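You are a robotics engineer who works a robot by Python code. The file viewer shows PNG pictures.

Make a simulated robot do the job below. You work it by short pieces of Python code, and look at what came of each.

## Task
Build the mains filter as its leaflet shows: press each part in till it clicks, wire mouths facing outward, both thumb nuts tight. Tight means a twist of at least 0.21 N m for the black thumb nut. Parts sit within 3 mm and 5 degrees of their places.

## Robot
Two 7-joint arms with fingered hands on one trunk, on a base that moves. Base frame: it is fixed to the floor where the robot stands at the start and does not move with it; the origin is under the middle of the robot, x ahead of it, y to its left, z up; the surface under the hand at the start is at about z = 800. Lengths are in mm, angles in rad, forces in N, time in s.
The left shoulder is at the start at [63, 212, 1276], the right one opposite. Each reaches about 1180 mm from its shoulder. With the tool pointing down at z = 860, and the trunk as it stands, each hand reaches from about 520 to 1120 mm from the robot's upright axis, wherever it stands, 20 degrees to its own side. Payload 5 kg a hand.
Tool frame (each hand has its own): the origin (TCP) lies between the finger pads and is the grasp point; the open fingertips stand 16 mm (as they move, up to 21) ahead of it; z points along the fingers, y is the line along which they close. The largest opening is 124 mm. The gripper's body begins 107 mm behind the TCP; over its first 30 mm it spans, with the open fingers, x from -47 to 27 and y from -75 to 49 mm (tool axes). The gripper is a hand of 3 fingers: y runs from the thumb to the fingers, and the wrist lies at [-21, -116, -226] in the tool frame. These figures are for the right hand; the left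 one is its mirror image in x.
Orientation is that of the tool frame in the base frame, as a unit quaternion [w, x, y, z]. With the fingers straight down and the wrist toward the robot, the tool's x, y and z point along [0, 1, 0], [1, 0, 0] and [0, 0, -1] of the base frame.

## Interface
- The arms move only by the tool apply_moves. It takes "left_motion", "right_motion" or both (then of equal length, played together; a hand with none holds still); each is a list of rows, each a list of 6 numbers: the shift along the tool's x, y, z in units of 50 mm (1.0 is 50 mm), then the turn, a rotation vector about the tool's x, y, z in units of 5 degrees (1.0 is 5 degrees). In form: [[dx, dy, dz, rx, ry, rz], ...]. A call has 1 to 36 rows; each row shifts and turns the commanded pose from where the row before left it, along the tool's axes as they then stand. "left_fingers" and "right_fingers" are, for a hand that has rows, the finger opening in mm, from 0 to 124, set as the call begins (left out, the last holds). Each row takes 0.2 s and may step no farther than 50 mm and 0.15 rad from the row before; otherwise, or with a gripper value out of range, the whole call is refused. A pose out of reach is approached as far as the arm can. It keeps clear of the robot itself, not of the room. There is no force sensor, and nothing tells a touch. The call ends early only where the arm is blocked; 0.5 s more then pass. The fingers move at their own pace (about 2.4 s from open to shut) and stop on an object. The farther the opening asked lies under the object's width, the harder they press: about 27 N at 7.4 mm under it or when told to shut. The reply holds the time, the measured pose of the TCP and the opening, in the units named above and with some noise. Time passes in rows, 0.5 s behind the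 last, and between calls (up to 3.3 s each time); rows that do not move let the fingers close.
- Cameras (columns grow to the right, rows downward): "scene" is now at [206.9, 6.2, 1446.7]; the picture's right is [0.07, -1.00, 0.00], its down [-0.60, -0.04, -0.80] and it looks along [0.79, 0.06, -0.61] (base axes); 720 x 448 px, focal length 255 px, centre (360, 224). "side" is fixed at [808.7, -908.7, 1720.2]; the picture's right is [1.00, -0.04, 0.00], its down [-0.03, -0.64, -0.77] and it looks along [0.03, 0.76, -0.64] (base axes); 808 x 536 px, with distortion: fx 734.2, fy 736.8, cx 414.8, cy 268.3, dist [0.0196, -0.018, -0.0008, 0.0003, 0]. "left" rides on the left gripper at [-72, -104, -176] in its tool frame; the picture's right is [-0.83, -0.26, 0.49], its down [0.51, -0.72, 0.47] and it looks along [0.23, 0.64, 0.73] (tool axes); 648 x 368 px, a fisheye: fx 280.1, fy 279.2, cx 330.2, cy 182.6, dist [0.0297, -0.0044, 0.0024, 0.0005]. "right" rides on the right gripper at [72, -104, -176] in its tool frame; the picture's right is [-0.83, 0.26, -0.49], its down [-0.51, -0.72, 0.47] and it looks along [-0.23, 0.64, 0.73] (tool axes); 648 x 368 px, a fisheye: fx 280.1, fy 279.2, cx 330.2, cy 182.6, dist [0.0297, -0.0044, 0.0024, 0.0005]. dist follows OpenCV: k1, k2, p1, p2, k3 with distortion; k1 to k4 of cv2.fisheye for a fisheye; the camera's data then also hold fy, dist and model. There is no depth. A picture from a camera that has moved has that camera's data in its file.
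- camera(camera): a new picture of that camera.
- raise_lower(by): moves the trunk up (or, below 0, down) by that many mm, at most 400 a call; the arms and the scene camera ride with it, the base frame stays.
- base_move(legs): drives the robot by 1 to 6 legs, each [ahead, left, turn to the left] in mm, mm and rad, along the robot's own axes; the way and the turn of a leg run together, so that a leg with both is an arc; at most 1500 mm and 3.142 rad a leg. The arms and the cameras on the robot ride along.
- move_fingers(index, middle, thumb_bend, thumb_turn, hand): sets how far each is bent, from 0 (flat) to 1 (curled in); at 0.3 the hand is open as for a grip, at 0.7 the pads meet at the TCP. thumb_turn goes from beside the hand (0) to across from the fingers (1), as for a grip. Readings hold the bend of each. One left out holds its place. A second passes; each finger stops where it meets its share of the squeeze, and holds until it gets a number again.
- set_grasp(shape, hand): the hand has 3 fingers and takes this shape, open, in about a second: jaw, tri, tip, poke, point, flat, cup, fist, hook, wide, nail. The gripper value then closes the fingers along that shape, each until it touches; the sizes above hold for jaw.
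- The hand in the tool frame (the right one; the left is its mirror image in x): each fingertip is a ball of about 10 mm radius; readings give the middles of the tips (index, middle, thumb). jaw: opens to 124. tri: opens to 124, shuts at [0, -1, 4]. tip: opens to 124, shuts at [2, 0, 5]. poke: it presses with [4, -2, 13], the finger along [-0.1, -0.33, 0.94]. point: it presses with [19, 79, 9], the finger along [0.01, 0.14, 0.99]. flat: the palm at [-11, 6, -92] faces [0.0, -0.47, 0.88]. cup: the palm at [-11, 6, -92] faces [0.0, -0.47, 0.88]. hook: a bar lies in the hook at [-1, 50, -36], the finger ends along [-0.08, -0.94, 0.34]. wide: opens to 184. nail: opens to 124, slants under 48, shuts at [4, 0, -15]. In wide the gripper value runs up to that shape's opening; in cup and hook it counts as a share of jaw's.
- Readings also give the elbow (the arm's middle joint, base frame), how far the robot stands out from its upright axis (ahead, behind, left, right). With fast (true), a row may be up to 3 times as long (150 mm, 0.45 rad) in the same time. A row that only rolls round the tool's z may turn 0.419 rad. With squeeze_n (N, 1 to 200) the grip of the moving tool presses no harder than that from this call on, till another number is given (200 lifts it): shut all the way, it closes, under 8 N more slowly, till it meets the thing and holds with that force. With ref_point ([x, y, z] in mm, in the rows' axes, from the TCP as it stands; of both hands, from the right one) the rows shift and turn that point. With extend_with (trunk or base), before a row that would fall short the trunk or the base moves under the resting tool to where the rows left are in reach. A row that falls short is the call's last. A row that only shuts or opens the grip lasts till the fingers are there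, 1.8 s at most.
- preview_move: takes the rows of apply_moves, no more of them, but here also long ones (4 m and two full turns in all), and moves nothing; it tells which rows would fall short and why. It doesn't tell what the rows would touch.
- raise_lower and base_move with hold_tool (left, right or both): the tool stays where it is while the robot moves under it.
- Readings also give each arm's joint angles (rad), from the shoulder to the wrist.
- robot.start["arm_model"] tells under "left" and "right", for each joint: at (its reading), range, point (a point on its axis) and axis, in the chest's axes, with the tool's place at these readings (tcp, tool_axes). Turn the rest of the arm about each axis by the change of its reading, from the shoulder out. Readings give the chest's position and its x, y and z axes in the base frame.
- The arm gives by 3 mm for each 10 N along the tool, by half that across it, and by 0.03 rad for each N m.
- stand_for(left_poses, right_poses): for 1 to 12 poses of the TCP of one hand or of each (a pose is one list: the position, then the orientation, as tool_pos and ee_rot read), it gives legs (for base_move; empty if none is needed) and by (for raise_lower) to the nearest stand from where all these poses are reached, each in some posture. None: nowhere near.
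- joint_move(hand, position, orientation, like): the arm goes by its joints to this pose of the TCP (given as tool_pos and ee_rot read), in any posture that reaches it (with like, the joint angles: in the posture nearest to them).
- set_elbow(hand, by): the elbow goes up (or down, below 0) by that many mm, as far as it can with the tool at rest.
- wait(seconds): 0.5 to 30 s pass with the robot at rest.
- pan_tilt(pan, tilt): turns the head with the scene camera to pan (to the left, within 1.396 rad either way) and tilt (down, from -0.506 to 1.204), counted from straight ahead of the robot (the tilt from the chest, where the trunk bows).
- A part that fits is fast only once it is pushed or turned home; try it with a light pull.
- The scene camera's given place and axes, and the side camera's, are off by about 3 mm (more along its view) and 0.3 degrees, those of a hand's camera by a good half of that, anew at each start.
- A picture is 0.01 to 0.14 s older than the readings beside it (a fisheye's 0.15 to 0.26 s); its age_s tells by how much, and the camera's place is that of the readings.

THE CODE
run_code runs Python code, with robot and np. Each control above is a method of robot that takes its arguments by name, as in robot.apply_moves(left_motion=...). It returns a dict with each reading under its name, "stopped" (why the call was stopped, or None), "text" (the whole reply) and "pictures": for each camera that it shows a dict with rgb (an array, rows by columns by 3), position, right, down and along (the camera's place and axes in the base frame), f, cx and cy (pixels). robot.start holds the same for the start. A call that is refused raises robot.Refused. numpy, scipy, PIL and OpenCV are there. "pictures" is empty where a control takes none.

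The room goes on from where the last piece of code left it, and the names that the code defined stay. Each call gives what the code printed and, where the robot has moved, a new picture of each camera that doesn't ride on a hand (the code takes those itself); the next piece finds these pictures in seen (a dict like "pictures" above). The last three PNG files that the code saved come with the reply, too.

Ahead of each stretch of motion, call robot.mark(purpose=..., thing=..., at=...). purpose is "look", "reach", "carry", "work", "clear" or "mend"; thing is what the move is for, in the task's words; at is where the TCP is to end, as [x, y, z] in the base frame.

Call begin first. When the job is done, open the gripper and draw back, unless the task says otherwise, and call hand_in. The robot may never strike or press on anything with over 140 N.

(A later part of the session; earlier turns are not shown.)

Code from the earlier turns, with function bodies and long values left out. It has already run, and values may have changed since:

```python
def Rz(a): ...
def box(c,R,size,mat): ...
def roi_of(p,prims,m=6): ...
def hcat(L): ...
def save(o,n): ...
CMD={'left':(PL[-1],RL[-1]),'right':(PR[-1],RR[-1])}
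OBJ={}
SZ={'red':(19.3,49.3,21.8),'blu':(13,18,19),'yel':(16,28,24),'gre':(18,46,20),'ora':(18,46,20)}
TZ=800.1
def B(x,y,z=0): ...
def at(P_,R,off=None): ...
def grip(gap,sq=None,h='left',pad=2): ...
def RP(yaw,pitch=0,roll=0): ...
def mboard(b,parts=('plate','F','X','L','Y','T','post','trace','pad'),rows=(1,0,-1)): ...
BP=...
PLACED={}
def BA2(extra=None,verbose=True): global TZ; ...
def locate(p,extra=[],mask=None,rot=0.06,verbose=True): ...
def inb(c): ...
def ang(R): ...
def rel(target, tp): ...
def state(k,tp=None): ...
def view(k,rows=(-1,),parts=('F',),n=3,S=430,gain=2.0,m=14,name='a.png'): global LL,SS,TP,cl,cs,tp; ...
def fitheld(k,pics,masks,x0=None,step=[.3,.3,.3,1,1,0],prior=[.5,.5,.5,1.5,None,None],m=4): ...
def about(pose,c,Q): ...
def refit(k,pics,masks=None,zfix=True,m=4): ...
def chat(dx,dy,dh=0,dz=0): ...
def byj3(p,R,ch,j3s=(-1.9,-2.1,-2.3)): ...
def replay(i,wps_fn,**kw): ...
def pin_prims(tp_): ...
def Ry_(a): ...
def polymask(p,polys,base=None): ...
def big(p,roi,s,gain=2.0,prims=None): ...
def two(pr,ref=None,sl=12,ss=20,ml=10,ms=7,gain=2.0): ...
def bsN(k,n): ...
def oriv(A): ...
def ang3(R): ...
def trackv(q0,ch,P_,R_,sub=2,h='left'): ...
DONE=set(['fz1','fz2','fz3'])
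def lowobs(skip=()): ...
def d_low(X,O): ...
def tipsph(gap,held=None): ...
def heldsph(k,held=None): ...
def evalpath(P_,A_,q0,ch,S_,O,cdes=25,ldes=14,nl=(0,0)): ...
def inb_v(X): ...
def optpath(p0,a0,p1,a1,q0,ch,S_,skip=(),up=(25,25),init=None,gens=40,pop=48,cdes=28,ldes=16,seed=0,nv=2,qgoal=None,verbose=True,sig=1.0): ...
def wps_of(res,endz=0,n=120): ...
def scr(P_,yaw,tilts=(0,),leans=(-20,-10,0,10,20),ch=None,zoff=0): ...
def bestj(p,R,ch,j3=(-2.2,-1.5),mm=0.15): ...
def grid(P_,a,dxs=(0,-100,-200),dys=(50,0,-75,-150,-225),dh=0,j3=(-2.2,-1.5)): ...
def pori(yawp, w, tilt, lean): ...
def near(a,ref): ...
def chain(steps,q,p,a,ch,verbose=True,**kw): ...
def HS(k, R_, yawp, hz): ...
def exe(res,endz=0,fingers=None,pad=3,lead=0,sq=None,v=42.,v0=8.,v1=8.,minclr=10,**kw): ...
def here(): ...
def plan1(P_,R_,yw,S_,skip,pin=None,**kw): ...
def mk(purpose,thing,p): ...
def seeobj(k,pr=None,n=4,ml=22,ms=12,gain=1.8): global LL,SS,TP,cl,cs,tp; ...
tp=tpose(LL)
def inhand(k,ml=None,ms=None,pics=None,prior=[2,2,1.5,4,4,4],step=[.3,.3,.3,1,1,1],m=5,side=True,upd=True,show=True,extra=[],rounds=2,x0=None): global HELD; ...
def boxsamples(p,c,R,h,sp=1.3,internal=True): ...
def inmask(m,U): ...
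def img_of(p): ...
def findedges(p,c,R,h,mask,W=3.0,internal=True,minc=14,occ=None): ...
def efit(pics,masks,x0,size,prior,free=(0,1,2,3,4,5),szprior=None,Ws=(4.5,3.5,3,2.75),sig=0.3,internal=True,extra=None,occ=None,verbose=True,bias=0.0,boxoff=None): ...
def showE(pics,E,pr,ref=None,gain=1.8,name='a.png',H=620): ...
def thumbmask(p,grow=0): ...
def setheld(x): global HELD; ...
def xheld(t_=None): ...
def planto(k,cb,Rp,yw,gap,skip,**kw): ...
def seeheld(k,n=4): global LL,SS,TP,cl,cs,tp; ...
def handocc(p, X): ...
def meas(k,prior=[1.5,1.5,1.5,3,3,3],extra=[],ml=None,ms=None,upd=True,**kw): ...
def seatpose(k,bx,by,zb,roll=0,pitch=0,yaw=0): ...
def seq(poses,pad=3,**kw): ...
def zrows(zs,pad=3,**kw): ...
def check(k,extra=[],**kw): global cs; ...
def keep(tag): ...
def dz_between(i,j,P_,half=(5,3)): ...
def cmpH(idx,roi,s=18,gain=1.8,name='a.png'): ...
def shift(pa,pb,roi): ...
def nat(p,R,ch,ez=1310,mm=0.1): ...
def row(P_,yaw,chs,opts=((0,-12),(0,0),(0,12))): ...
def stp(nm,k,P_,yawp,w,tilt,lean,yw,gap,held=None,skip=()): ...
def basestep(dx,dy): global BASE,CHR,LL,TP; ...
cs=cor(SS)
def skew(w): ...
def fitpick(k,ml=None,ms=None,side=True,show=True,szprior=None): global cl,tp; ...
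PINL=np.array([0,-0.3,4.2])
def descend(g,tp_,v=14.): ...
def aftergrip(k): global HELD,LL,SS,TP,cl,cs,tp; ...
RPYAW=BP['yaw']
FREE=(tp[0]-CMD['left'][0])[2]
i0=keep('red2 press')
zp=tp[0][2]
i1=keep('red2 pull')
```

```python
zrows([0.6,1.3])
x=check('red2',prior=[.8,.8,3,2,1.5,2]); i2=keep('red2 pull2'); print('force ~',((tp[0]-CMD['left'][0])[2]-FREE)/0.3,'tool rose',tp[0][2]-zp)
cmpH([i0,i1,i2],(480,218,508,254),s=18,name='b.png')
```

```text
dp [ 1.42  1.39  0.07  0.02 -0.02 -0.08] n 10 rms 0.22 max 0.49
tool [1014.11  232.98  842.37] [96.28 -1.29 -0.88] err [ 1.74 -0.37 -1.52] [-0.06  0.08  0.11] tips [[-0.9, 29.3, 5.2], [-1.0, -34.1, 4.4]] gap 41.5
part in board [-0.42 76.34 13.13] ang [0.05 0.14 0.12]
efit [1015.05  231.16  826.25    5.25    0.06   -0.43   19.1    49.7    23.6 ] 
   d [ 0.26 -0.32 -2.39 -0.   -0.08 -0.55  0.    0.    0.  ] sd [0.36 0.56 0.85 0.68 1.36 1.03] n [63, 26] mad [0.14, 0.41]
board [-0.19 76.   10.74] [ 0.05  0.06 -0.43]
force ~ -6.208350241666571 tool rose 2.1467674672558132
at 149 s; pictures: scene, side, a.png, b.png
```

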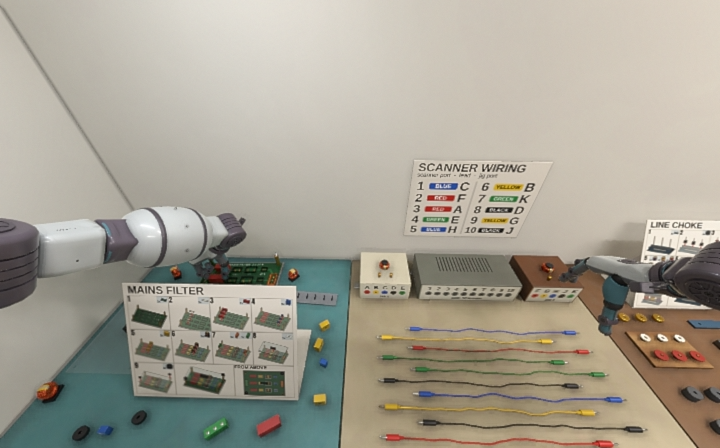

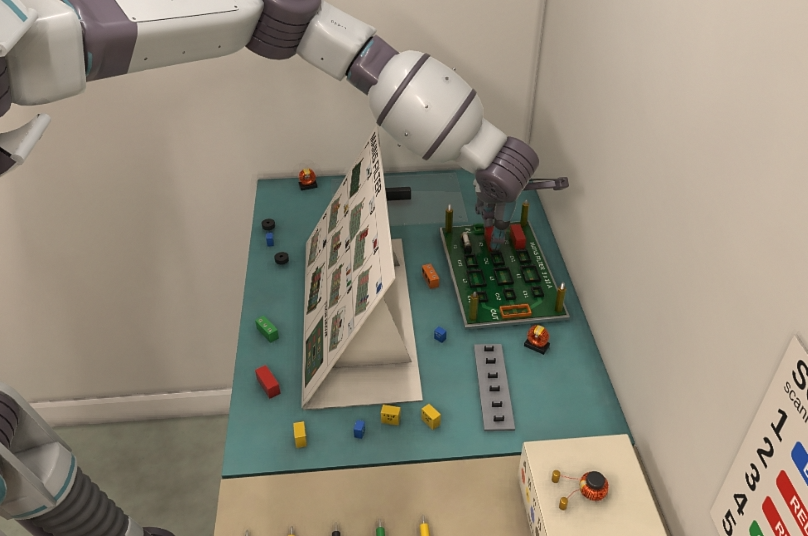

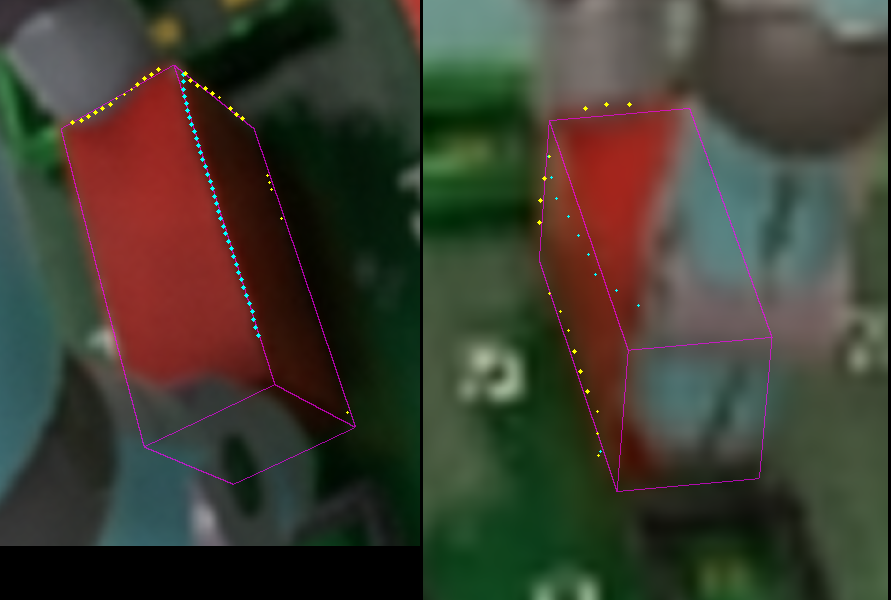

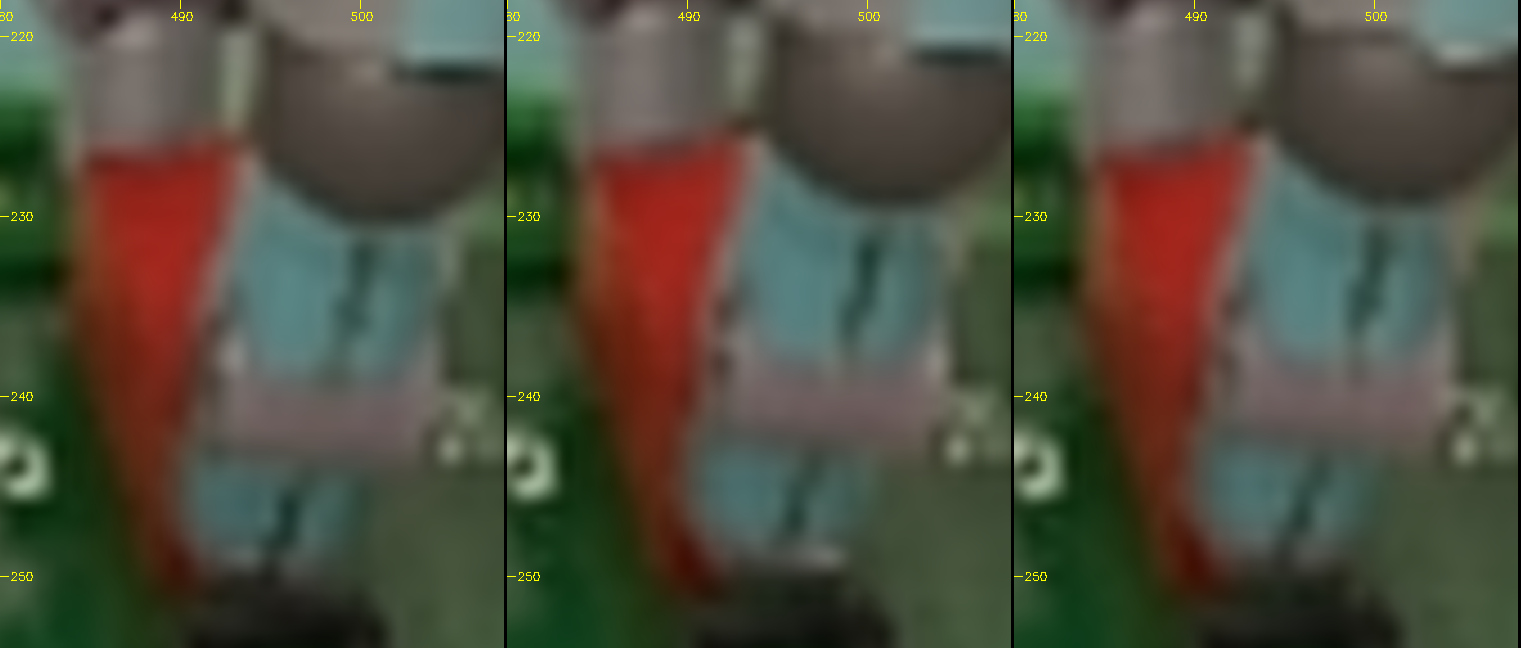

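```python
PLACED['F2']=[box(B(0,76,11.8),Rz(BP['yaw']),SZ['red'],'red')]; DONE.add('red2')
o=OBJ['red1']; R1=pori(o['yaw']-90,50,-1,0); G=np.r_[o['c'][:2],TZ+21.8]
best_=None
for sd_,init in enumerate([None,[100,100,0,-80,200,0,0,0,0,-60,250,0,0,0],[40,40,60,-250,60,-40,0,0,60,-250,60,-20,0,0]]):
    r_=plan1(G,R1,-58,tipsph(57),('red1','F2'),pin=PINL,up=(22,30),gens=50,init=init,seed=sd_)
    if best_ is None or r_['cost']<best_['cost']: best_=r_
res=best_; print(res['Y'][::3].round(0)); print(res['c'].round(0)); print(res['qs'][::4].round(2))
```

```text
cost 1586 len 848 zmax 1124 | clr min 25 end 34 low 34 | margin 0.10 J6max -0.36 | qend [ 1.34  1.38 -2.14  2.36  0.37 -0.39  0.5 ]
cost 1665 len 843 zmax 1127 | clr min 20 end 34 low 30 | margin 0.09 J6max -0.39 | qend [ 1.37  1.38 -2.18  2.36  0.36 -0.39  0.52]
cost 1625 len 900 zmax 917 | clr min 21 end 34 low 16 | margin 0.09 J6max -0.38 | qend [ 1.39  1.38 -2.2   2.36  0.35 -0.38  0.53]
[[1012.  233.  844.   96.   -1.   -1.]
 [1001.  223.  890.   92.    0.   -0.]
 [ 948.  178.  972.   74.    8.    3.]
 [ 874.  118. 1064.   48.   16.    7.]
 [ 799.   65. 1120.   20.   22.   12.]
 [ 739.   33. 1107.   -5.   21.   17.]
 [ 696.   17. 1043.  -24.   16.   20.]
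 [ 665.    5.  964.  -39.    9.   21.]
 [ 642.  -18.  902.  -49.    4.   18.]
 [ 625.  -53.  873.  -55.    0.   12.]
 [ 613.  -88.  864.  -58.   -1.    5.]
 [ 608. -109.  860.  -59.   -1.    0.]]
[31. 31. 36. 52. 70. 89. 82. 76. 58. 31. 25. 42. 34. 28. 26. 29. 27. 31. 33. 33. 31. 29. 27. 26. 27. 29. 32. 36. 40. 43. 45. 48. 49. 50. 49. 34.]
[[ 1.54  0.89 -1.94  1.28  1.03 -1.44  2.27]
 [ 1.65  1.04 -1.93  1.54  0.99 -1.45  2.2 ]
 [ 1.82  1.36 -1.87  1.99  1.07 -1.33  1.76]
 [ 1.93  1.55 -1.78  2.18  1.43 -1.26  1.1 ]
 [ 1.89  1.64 -1.83  2.27  1.61 -1.1   0.55]
 [ 1.76  1.66 -2.    2.26  1.69 -0.82 -0.02]
 [ 1.65  1.58 -2.15  2.22  1.74 -0.56 -0.43]
 [ 1.58  1.51 -2.22  2.31  1.3  -0.38 -0.24]
 [ 1.45  1.45 -2.18  2.41  0.62 -0.4   0.31]]
at 149 s; pictures: none, as the robot has not moved
```

```python
mk('reach','red fuse cover',res['p1'])
exe(res,endz=30,fingers=57,lead=1); YAW=-58
seeobj('red1'); fitpick('red1')
```

```text
rows 26 minclr 26 pip/leaflet margin 0.10 dq 0.44 pred [ 1.43  1.43 -2.18  2.42  0.49 -0.42  0.41]
t 156.4 stop None | left [605.8, -110.8, 858.7] gap 56.0 q [ 1.32  1.45 -2.05  2.42  0.56 -0.43  0.33] E [404.4, 345.9, 1315.9] clr 55 pip/leaflet chest [310.6, -339.2, 1372.1]
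tool [ 605.89 -110.7   858.25] [-59.6   -0.82   0.2 ] err [-1.45 -0.15  0.35] tips [[0.2, 38.1, 5.1], [-0.4, -39.3, 4.6]] gap 56.0
side [ 607.6  -111.28  813.7    30.95] [0.28 0.37 0.79] hand [ 607.36 -110.02  812.81   31.75] [0.5  0.34 0.81 0.34] n 123 [19.1 49.7 23.6]
tool corr [ 0.25 -1.26  0.9 ] yaw 31.62185451476286
at 156 s; pictures: scene, side, b.png, a.png
```

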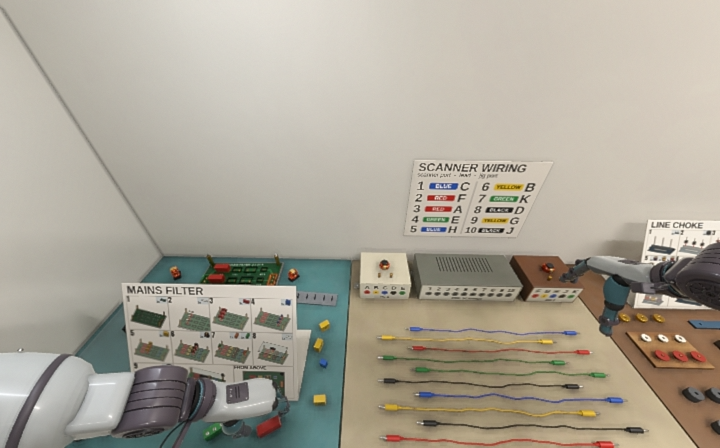

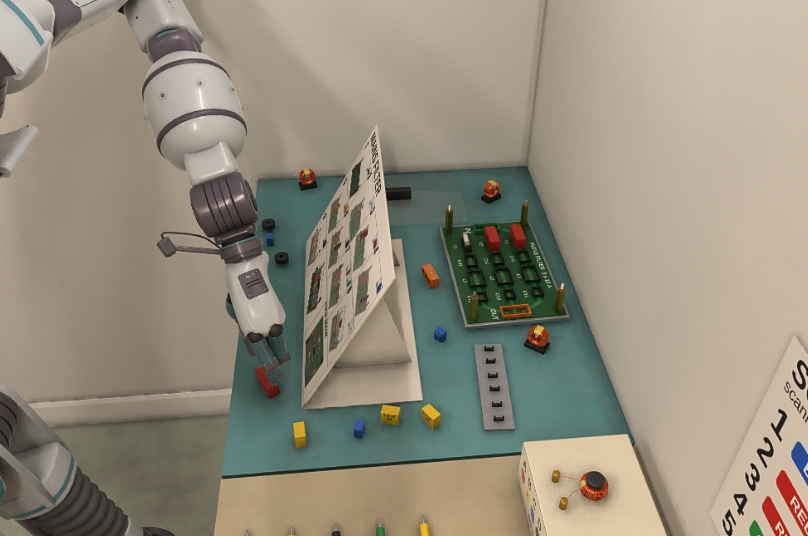

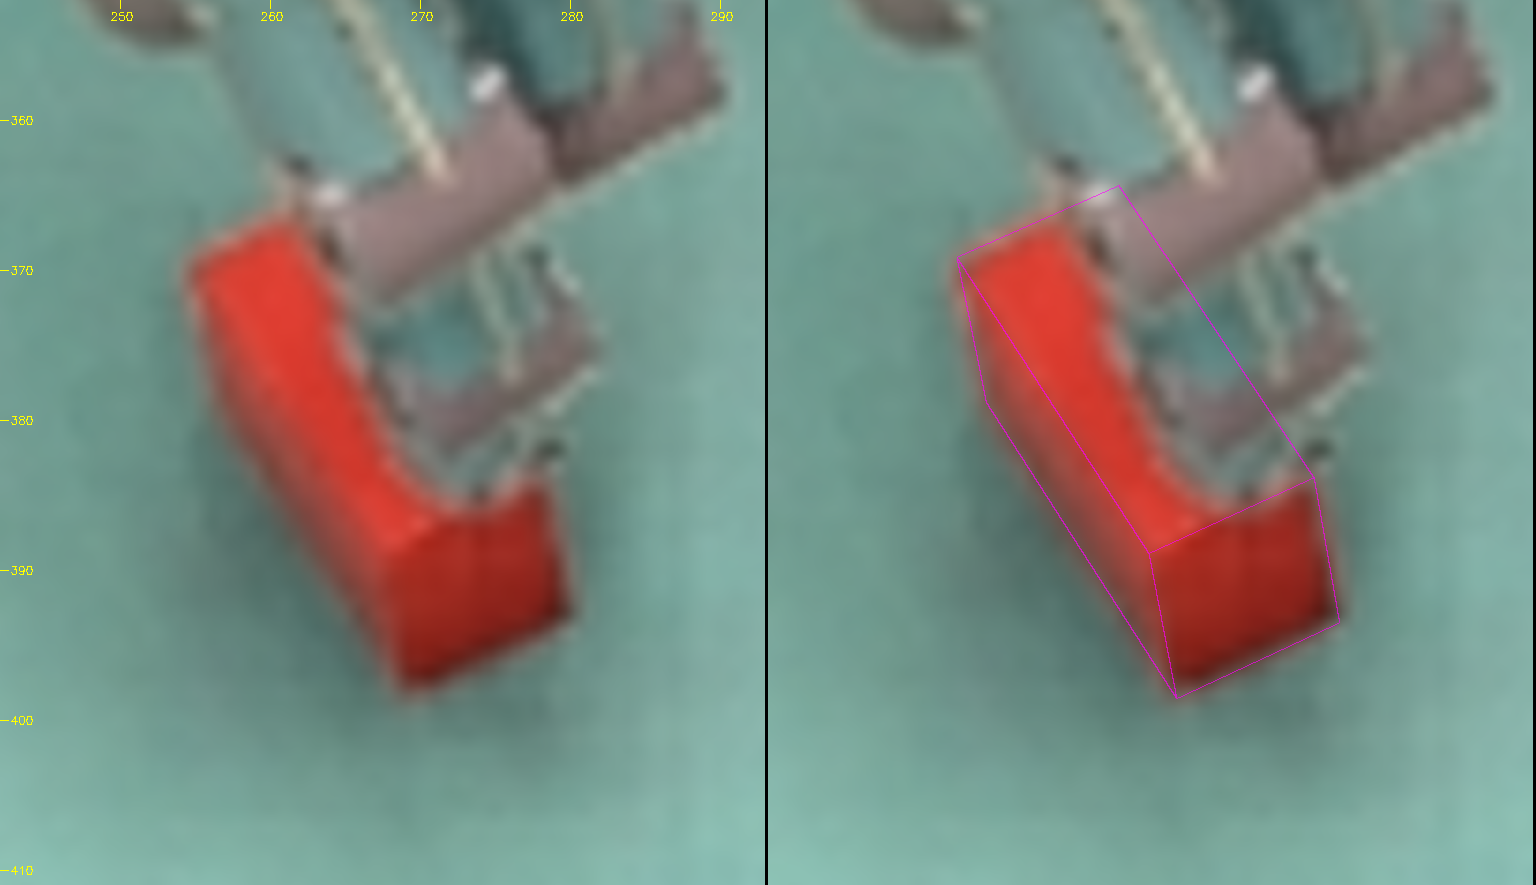

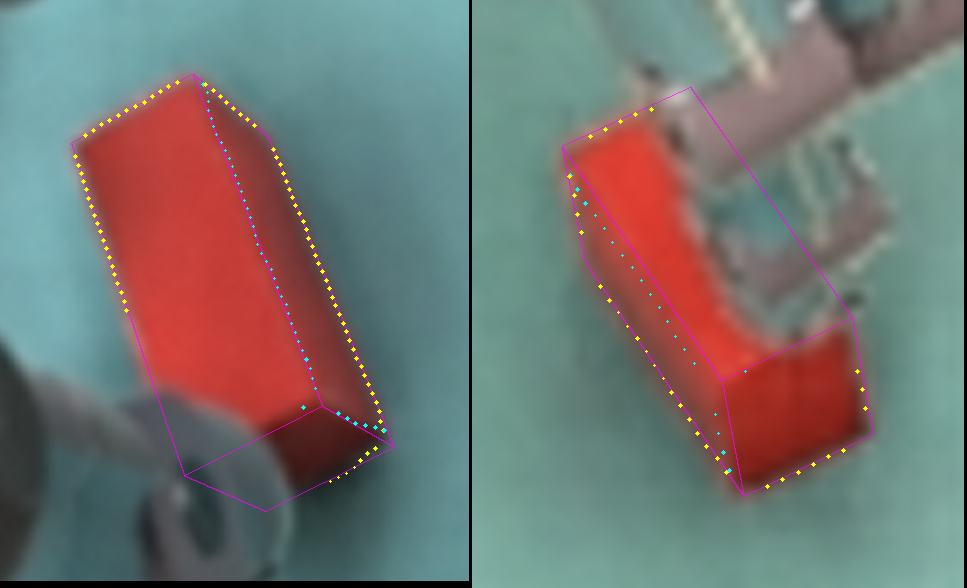

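```python
o=OBJ['red1']; R1=pori(o['yaw']-90,50,-1,0); g=at(np.r_[o['c'][:2],TZ+21.8],R1,PINL)
descend(g,tp); grip(0,sq=15,pad=1)
aftergrip('red1'); x=meas('red1',prior=[2,2,1.0,3,2,3])
q,p,a,ch=here()
best_=None
for sd_,init in enumerate([None,[100,100,0,30,220,0,0,0,0,30,220,0,0,0]]):
    r_=planto('red1',B(-52,76,11.8),Rz(RPYAW),-84,46,('red1','F3'),up=(26,30),gens=50,init=init,seed=sd_)
    if best_ is None or r_['cost']<best_['cost']: best_=r_
res=best_; print(res['Y'][::3].round(0)); print(res['c'].round(0)); print(res['cl'].round(0)); print(res['qs'][::4].round(2))
```

```text
tool [ 606.09 -112.07  828.07] [-58.38  -1.04  -0.05] vs goal [-1.64 -0.6   0.16] tips [[-0.7, 31.4, 5.4], [0.6, -33.0, 2.6]] 43.0
efit [ 606.67 -111.59  813.56   30.69    0.43   -0.06   19.1    49.7    23.6 ] 
   d [-0.93 -0.31 -0.14 -0.93  0.43 -0.06  0.    0.    0.  ] sd [0.53 0.46 0.73 0.6  1.67 0.97] n [84, 37] mad [0.14, 0.4]
held [ 0.74 -0.37 14.5 ] board [-437.97 -228.29   -1.94] [25.49  0.43 -0.06]
hand [962.72 226.39 841.81] [-83.86  -1.47   0.02]
cost 1255 len 809 zmax 1120 | clr min 25 end 29 low 20 | margin 0.10 J6max -0.38 | qend [ 1.44  1.02 -1.83  0.93  2.5  -1.19 -1.93]
hand [962.72 226.39 841.81] [-83.86  -1.47   0.02]
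cost 1232 len 800 zmax 1120 | clr min 26 end 29 low 11 | margin 0.10 J6max -0.36 | qend [ 1.44  1.02 -1.84  0.93  2.51 -1.19 -1.93]
[[ 609. -110.  827.  -58.   -1.   -0.]
 [ 611. -104.  858.  -59.   -1.    1.]
 [ 624.  -79.  864.  -63.   -2.    4.]
 [ 644.  -44.  882.  -69.   -3.    8.]
 [ 672.  -12.  923.  -75.   -3.   11.]
 [ 704.   11.  993.  -79.   -3.   10.]
 [ 742.   30. 1067.  -81.   -2.    7.]
 [ 786.   54. 1115.  -83.   -2.    4.]
 [ 836.   93. 1105.  -83.   -1.    1.]
 [ 890.  145. 1034.  -84.   -1.    0.]
 [ 936.  195.  944.  -84.   -1.   -0.]
 [ 961.  224.  880.  -84.   -1.   -0.]]
[34. 44. 45. 45. 43. 41. 38. 35. 32. 29. 27. 26. 26. 28. 30. 33. 35. 36. 36. 33. 28. 26. 26. 26. 26. 35. 54. 70. 81. 70. 57. 57. 61. 52. 48. 29.]
[ -9.  17.  20.  22.  24.  26.  29.  33.  38.  44.  53.  66.  85. 108. 132. 157. 183. 208. 232. 252. 264. 263. 258. 248. 233. 213. 192. 166. 128.  92.  59.
  31.  14.  11.   8. -11.]
[[ 1.21  1.4  -2.01  2.37  0.38 -0.4   0.49]
 [ 1.37  1.47 -2.07  2.38  0.76 -0.38  0.15]
 [ 1.54  1.51 -2.12  2.26  1.66 -0.45 -0.73]
 [ 1.63  1.52 -2.03  2.14  2.04 -0.75 -1.07]
 [ 1.76  1.54 -1.9   2.09  2.13 -1.02 -1.08]
 [ 1.87  1.51 -1.8   2.01  2.17 -1.18 -1.08]
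 [ 1.87  1.44 -1.79  1.82  2.19 -1.21 -1.22]
 [ 1.72  1.29 -1.85  1.48  2.3  -1.16 -1.54]
 [ 1.53  1.1  -1.85  1.08  2.45 -1.18 -1.83]]
at 159 s; pictures: scene, side, a.png
```

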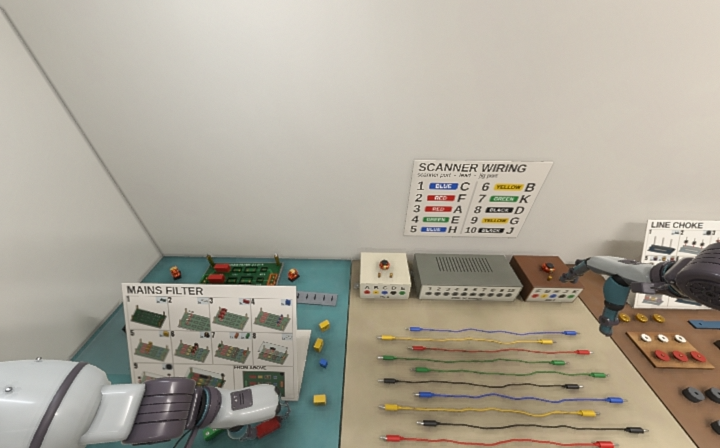

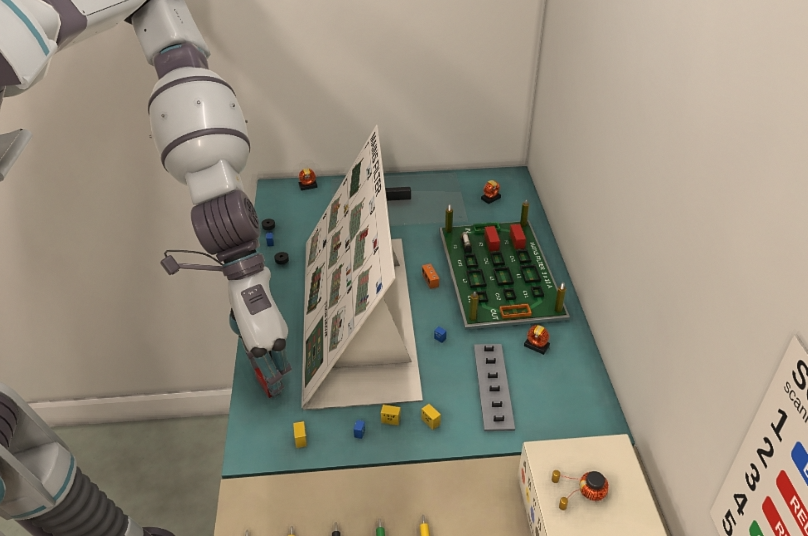

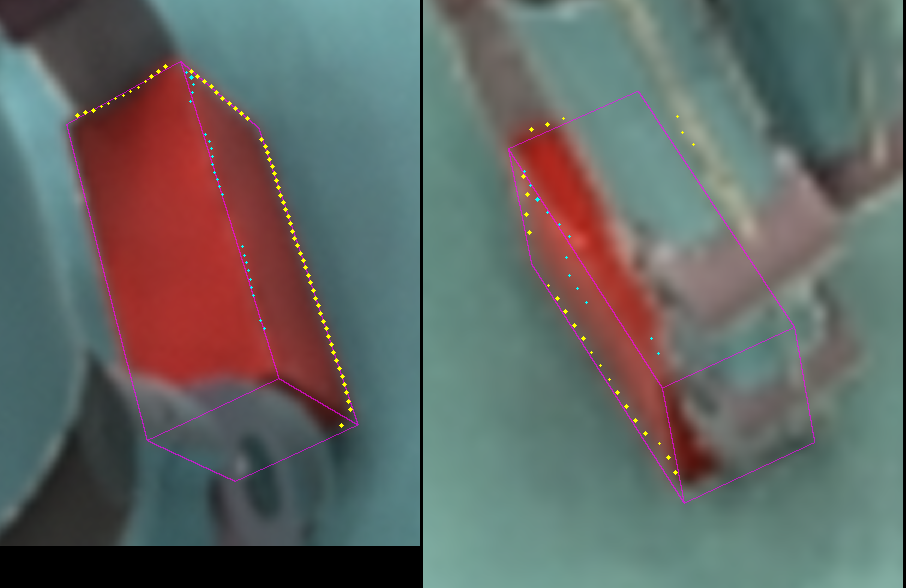

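```python
mk('carry','red fuse cover',res['p1'])
exe(res,endz=24.5,v0=5); YAW=-84
x=check('red1',prior=[1,1,1,2,1.5,2],extra=mboard(BP,('F',),(-1,)))
hp=[box(x[:3],RP(*x[3:6]),x[6:],'p')]; save(hcat([big(cs,roi_of(cs,hp,18),12),big(cs,roi_of(cs,hp,18),12,prims=hp+mboard(BP,('F','post'),(-1,)))]),'b.png')
```

```text
rows 22 minclr 29 pip/leaflet margin 0.10 dq 0.63 pred [ 1.52  1.04 -1.92  0.97  2.54 -1.18 -1.91]
t 164.8 stop None | left [961.3, 226.8, 865.7] gap 42.7 q [ 1.44  1.05 -1.77  0.97  2.44 -1.21 -1.87] E [578.7, 271.4, 1284.0] clr 41 bulge/leaflet chest [307.3, -338.5, 1372.3]
dp [ 1.01 -0.46 -1.15 -0.03 -0.03  0.01] n 11 rms 0.33 max 0.78
tool [961.79 226.82 866.54] [-83.71  -1.31  -0.13] err [-0.93  0.43  0.23] [ 0.16  0.15 -0.15] tips [[-0.7, 31.4, 5.4], [0.6, -33.0, 2.6]] gap 42.7
part in board [-52.85  76.56  36.53] ang [ 0.16  0.16 -0.15]
efit [962.46 226.86 851.75   5.52   0.21   0.23  19.1   49.7   23.6 ] 
   d [-0.08 -0.08 -0.29  0.15  0.05  0.39  0.    0.    0.  ] sd [0.28 0.51 0.67 0.54 1.36 0.64] n [92, 21] mad [0.18, 0.4]
board [-52.94  76.48  36.25] [0.31 0.21 0.23]
at 165 s; pictures: scene, side, a.png, b.png
```

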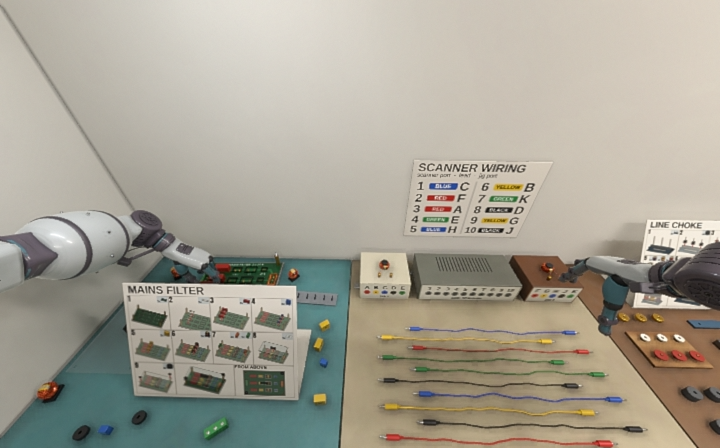

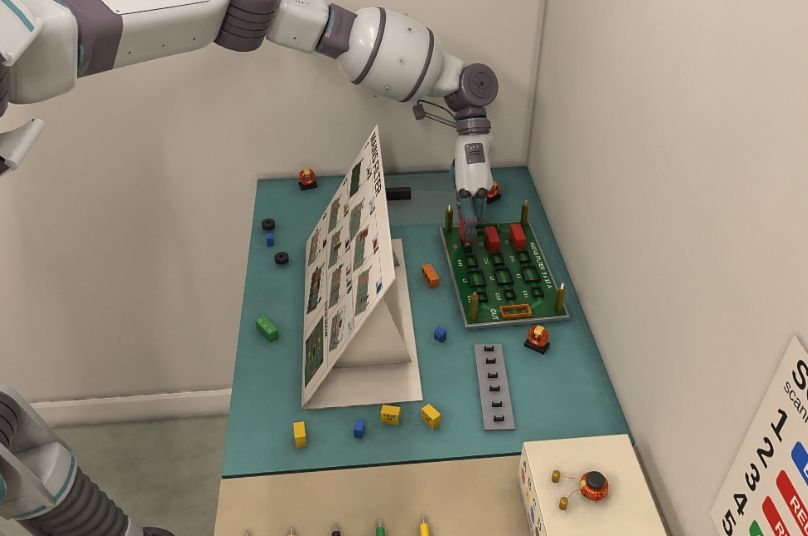

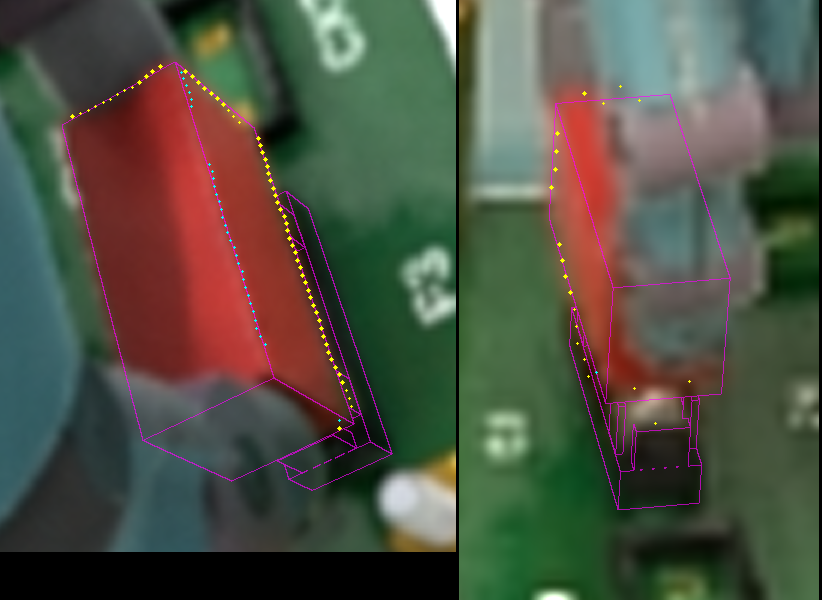

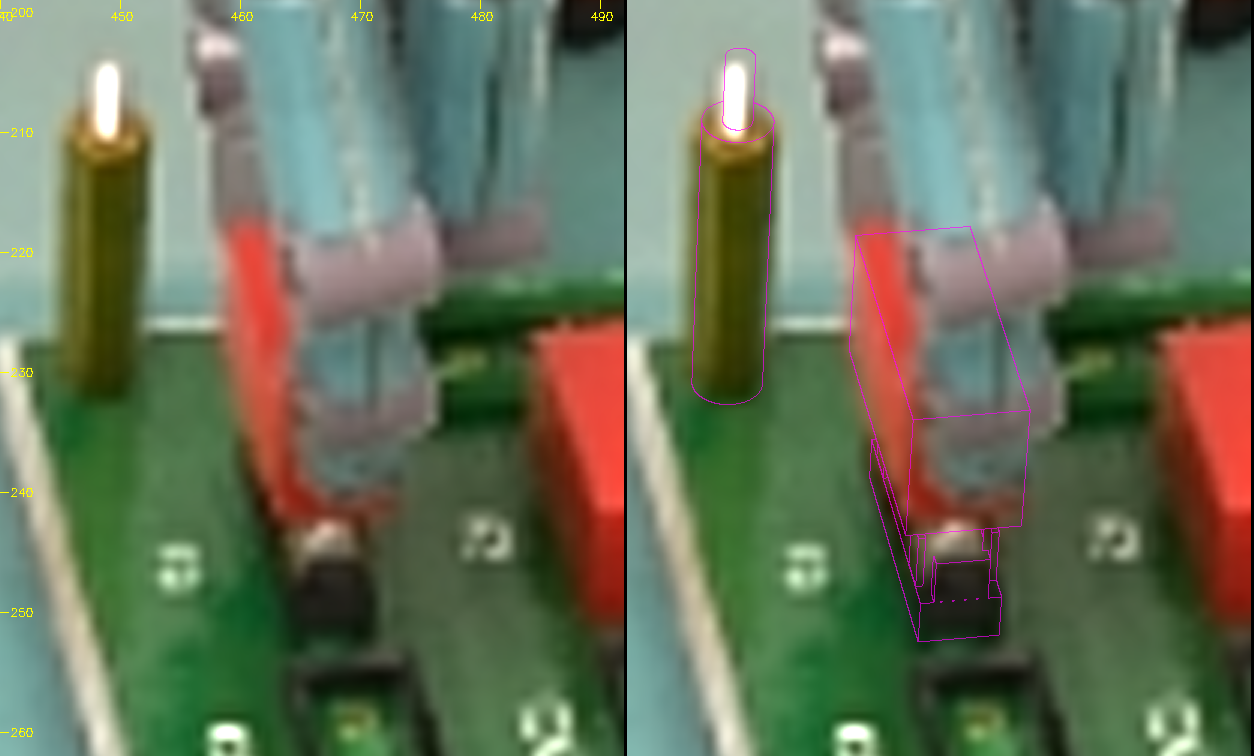

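```python
setheld(np.r_[B(-53.35,77.15,37.5),BP['yaw']+0.25,0.2,0.1])
seq([seatpose('red1',-52+0.3*f,76-0.2*f,z_) for z_,f in((23,1),(20.5,1),(17.5,1),(14,1),(11,1))])
x=check('red1',prior=[.7,.7,.7,2,1.5,2],extra=mboard(BP,('F',),(-1,)))
hp=[box(x[:3],RP(*x[3:6]),x[6:],'p')]; save(hcat([big(cs,roi_of(cs,hp,10),16),big(cs,roi_of(cs,hp,10),16,prims=hp+mboard(BP,('F','post'),(-1,)))]),'b.png')
```

```text
held [ 0.25 -0.95 13.52] board [-53.35  77.15  37.5 ] [0.25 0.2  0.1 ]
dp [ 0.71 -1.6  -0.24 -0.04 -0.03  0.02] n 11 rms 0.36 max 0.80
tool [963.72 225.34 851.49] [-84.21  -1.25  -0.18] err [-0.73  0.11 -0.12] [-0.09  0.42 -0.1 ] tips [[-1.2, 29.9, 5.1], [-0.1, -33.3, 3.9]] gap 42.7
part in board [-51.54  75.52  22.45] ang [-0.25  0.26  0.06]
efit [963.76 226.16 837.9    4.98  -0.33  -0.34  19.1   49.7   23.6 ] 
   d [-0.19  0.14 -0.05  0.03 -0.59 -0.4   0.    0.    0.  ] sd [0.21 0.42 0.49 0.56 1.3  0.57] n [94, 20] mad [0.14, 0.24]
board [-51.72  75.68  22.4 ] [-0.22 -0.33 -0.34]
at 166 s; pictures: scene, side, a.png, b.png
```

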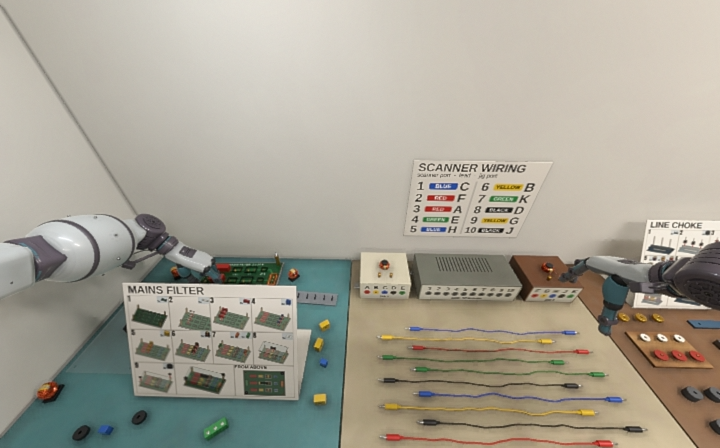

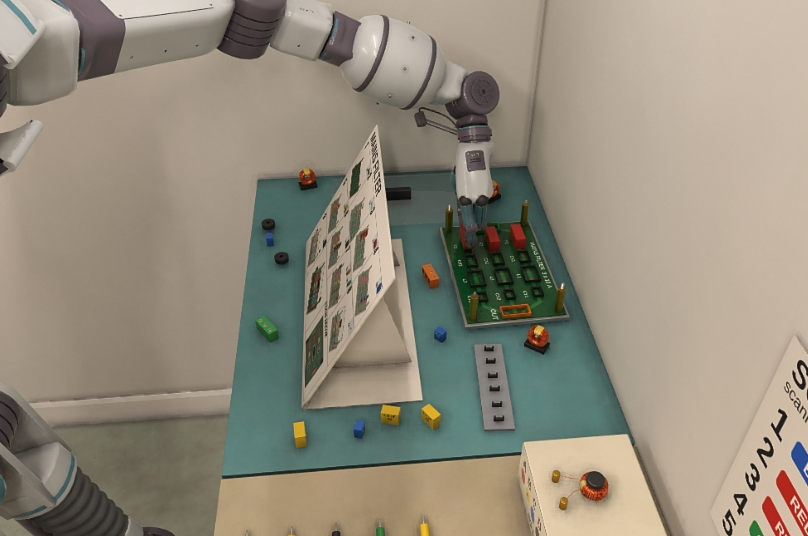

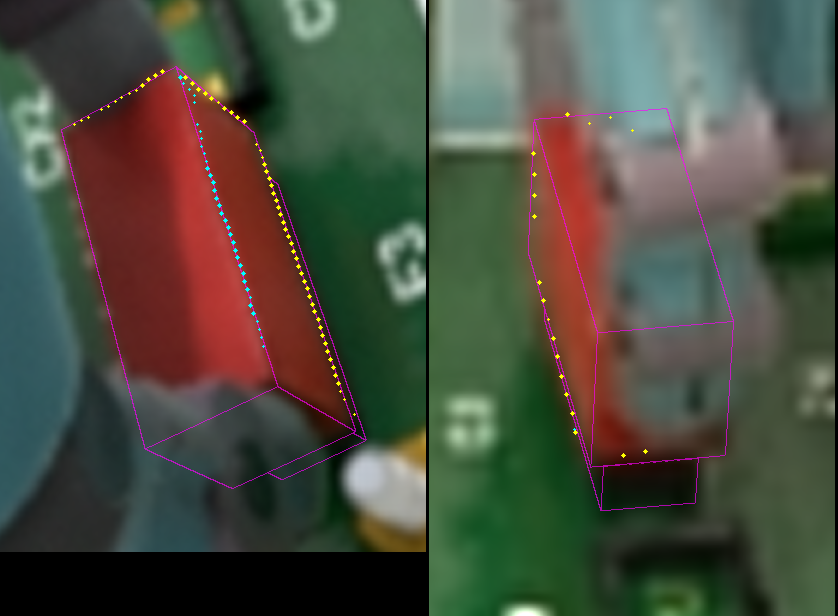

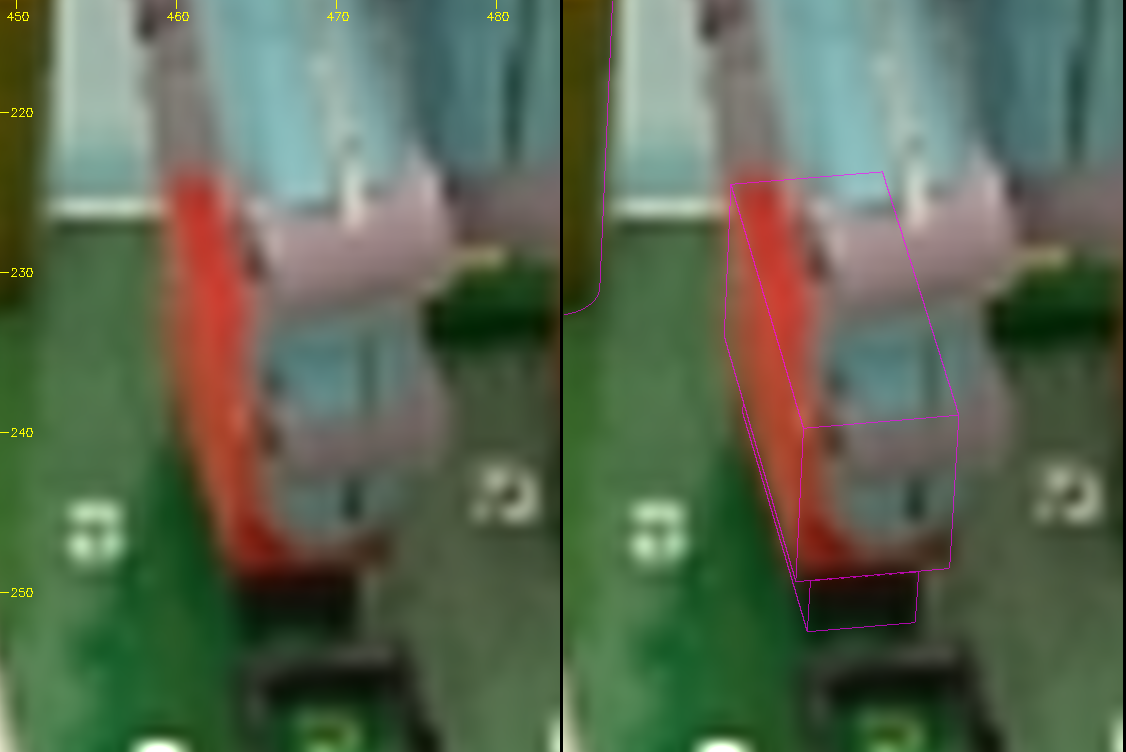

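```python
FREE=(tp[0]-CMD['left'][0])[2]
def force(): return ((tp[0]-CMD['left'][0])[2]-FREE)/0.3
mk('work','red fuse cover',seatpose('red1',-52,76,0)[0])
seq([seatpose('red1',-51.8,75.8,z_) for z_ in(8.5,6,3,0,-3,-6,-8.5)])
x=check('red1',prior=[.8,.8,3,2,1.5,2]); i0=keep('red1 press'); print('force ~',force()); zp=tp[0][2]
```

```text
dp [ 0.62 -0.53 -1.19 -0.04 -0.03  0.09] n 10 rms 0.35 max 0.97
tool [963.4  225.98 839.17] [-84.13  -1.72  -0.3 ] err [-0.75  0.43  6.71] [-0.26  0.21 -0.17] tips [[-1.2, 29.9, 5.1], [-0.3, -32.9, 4.0]] gap 43.3
part in board [-51.77  76.07  10.13] ang [-0.17 -0.2  -0.07]
efit [963.56 226.47 826.52   5.13  -0.27  -1.    19.1   49.7   23.6 ] 
   d [-0.11 -0.08  0.89  0.09 -0.07 -0.92  0.    0.    0.  ] sd [0.32 0.57 0.8  0.56 1.33 0.48] n [95, 18] mad [0.11, 0.26]
board [-51.89  76.    11.02] [-0.08 -0.27 -1.  ]
force ~ 22.77078857315587
at 169 s; pictures: scene, side, a.png
```

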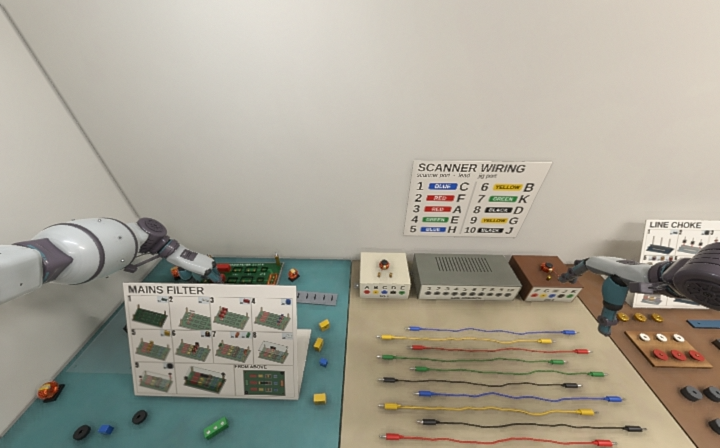

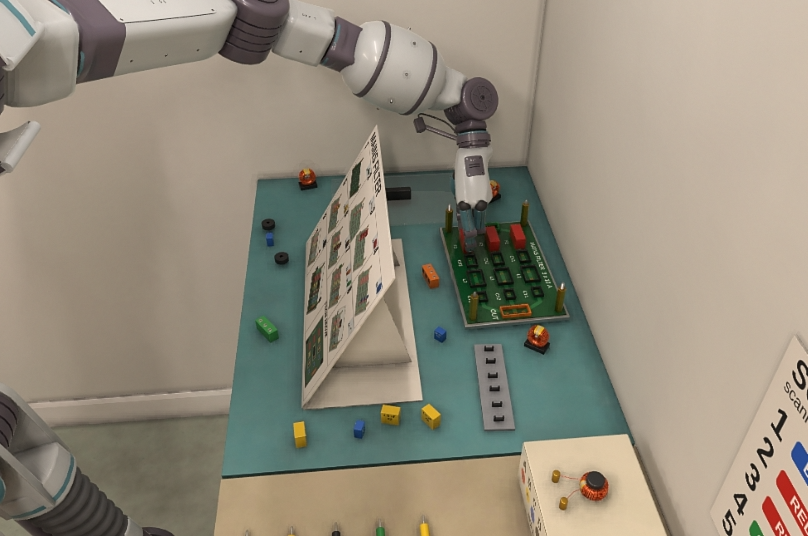

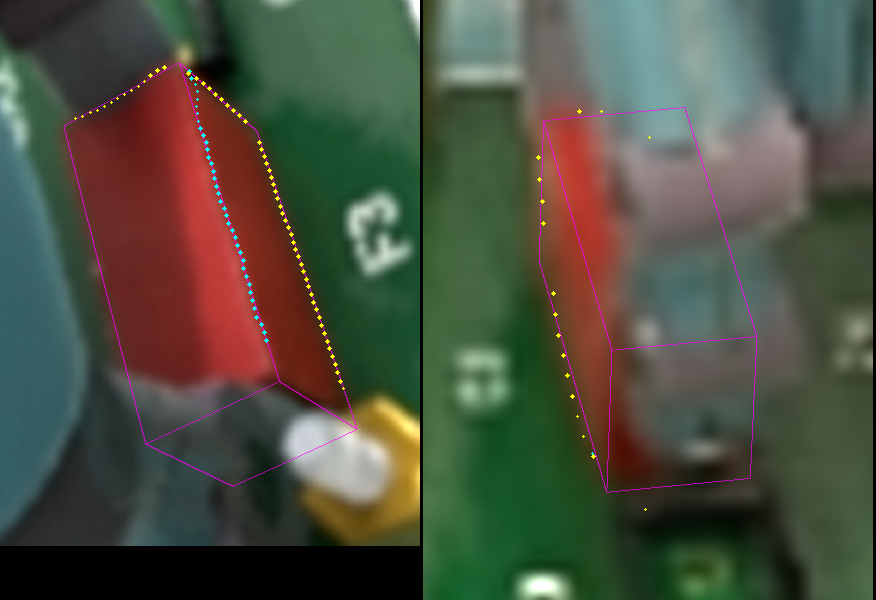

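```python
zrows([-1,2.5,6,8.6,10,10.6])
x=check('red1',prior=[.8,.8,3,2,1.5,2]); i1=keep('red1 pull'); print('force ~',force(),'tool rose',tp[0][2]-zp)
cmpH([i0,i1],(452,220,482,258),s=18,name='b.png')
```

```text
dp [-0.18  0.94  0.25 -0.02 -0.03  0.01] n 10 rms 0.25 max 0.76
tool [962.95 225.95 844.34] [-84.26  -1.81  -0.26] err [-1.2   0.39  1.28] [-0.4   0.12 -0.12] tips [[-0.9, 31.2, 5.5], [-0.6, -32.7, 3.9]] gap 42.3
part in board [-52.23  76.06  15.3 ] ang [-0.31 -0.3  -0.03]
efit [963.09 226.19 830.42   4.99  -0.56  -0.68  19.1   49.7   23.6 ] 
   d [-0.12 -0.3  -0.38  0.09 -0.26 -0.65  0.    0.    0.  ] sd [0.27 0.53 0.7  0.53 1.3  0.49] n [90, 20] mad [0.12, 0.18]
board [-52.38  75.77  14.92] [-0.21 -0.56 -0.68]
force ~ 4.6779796307506185 tool rose 5.172157317278447
at 171 s; pictures: scene, side, a.png, b.png
```

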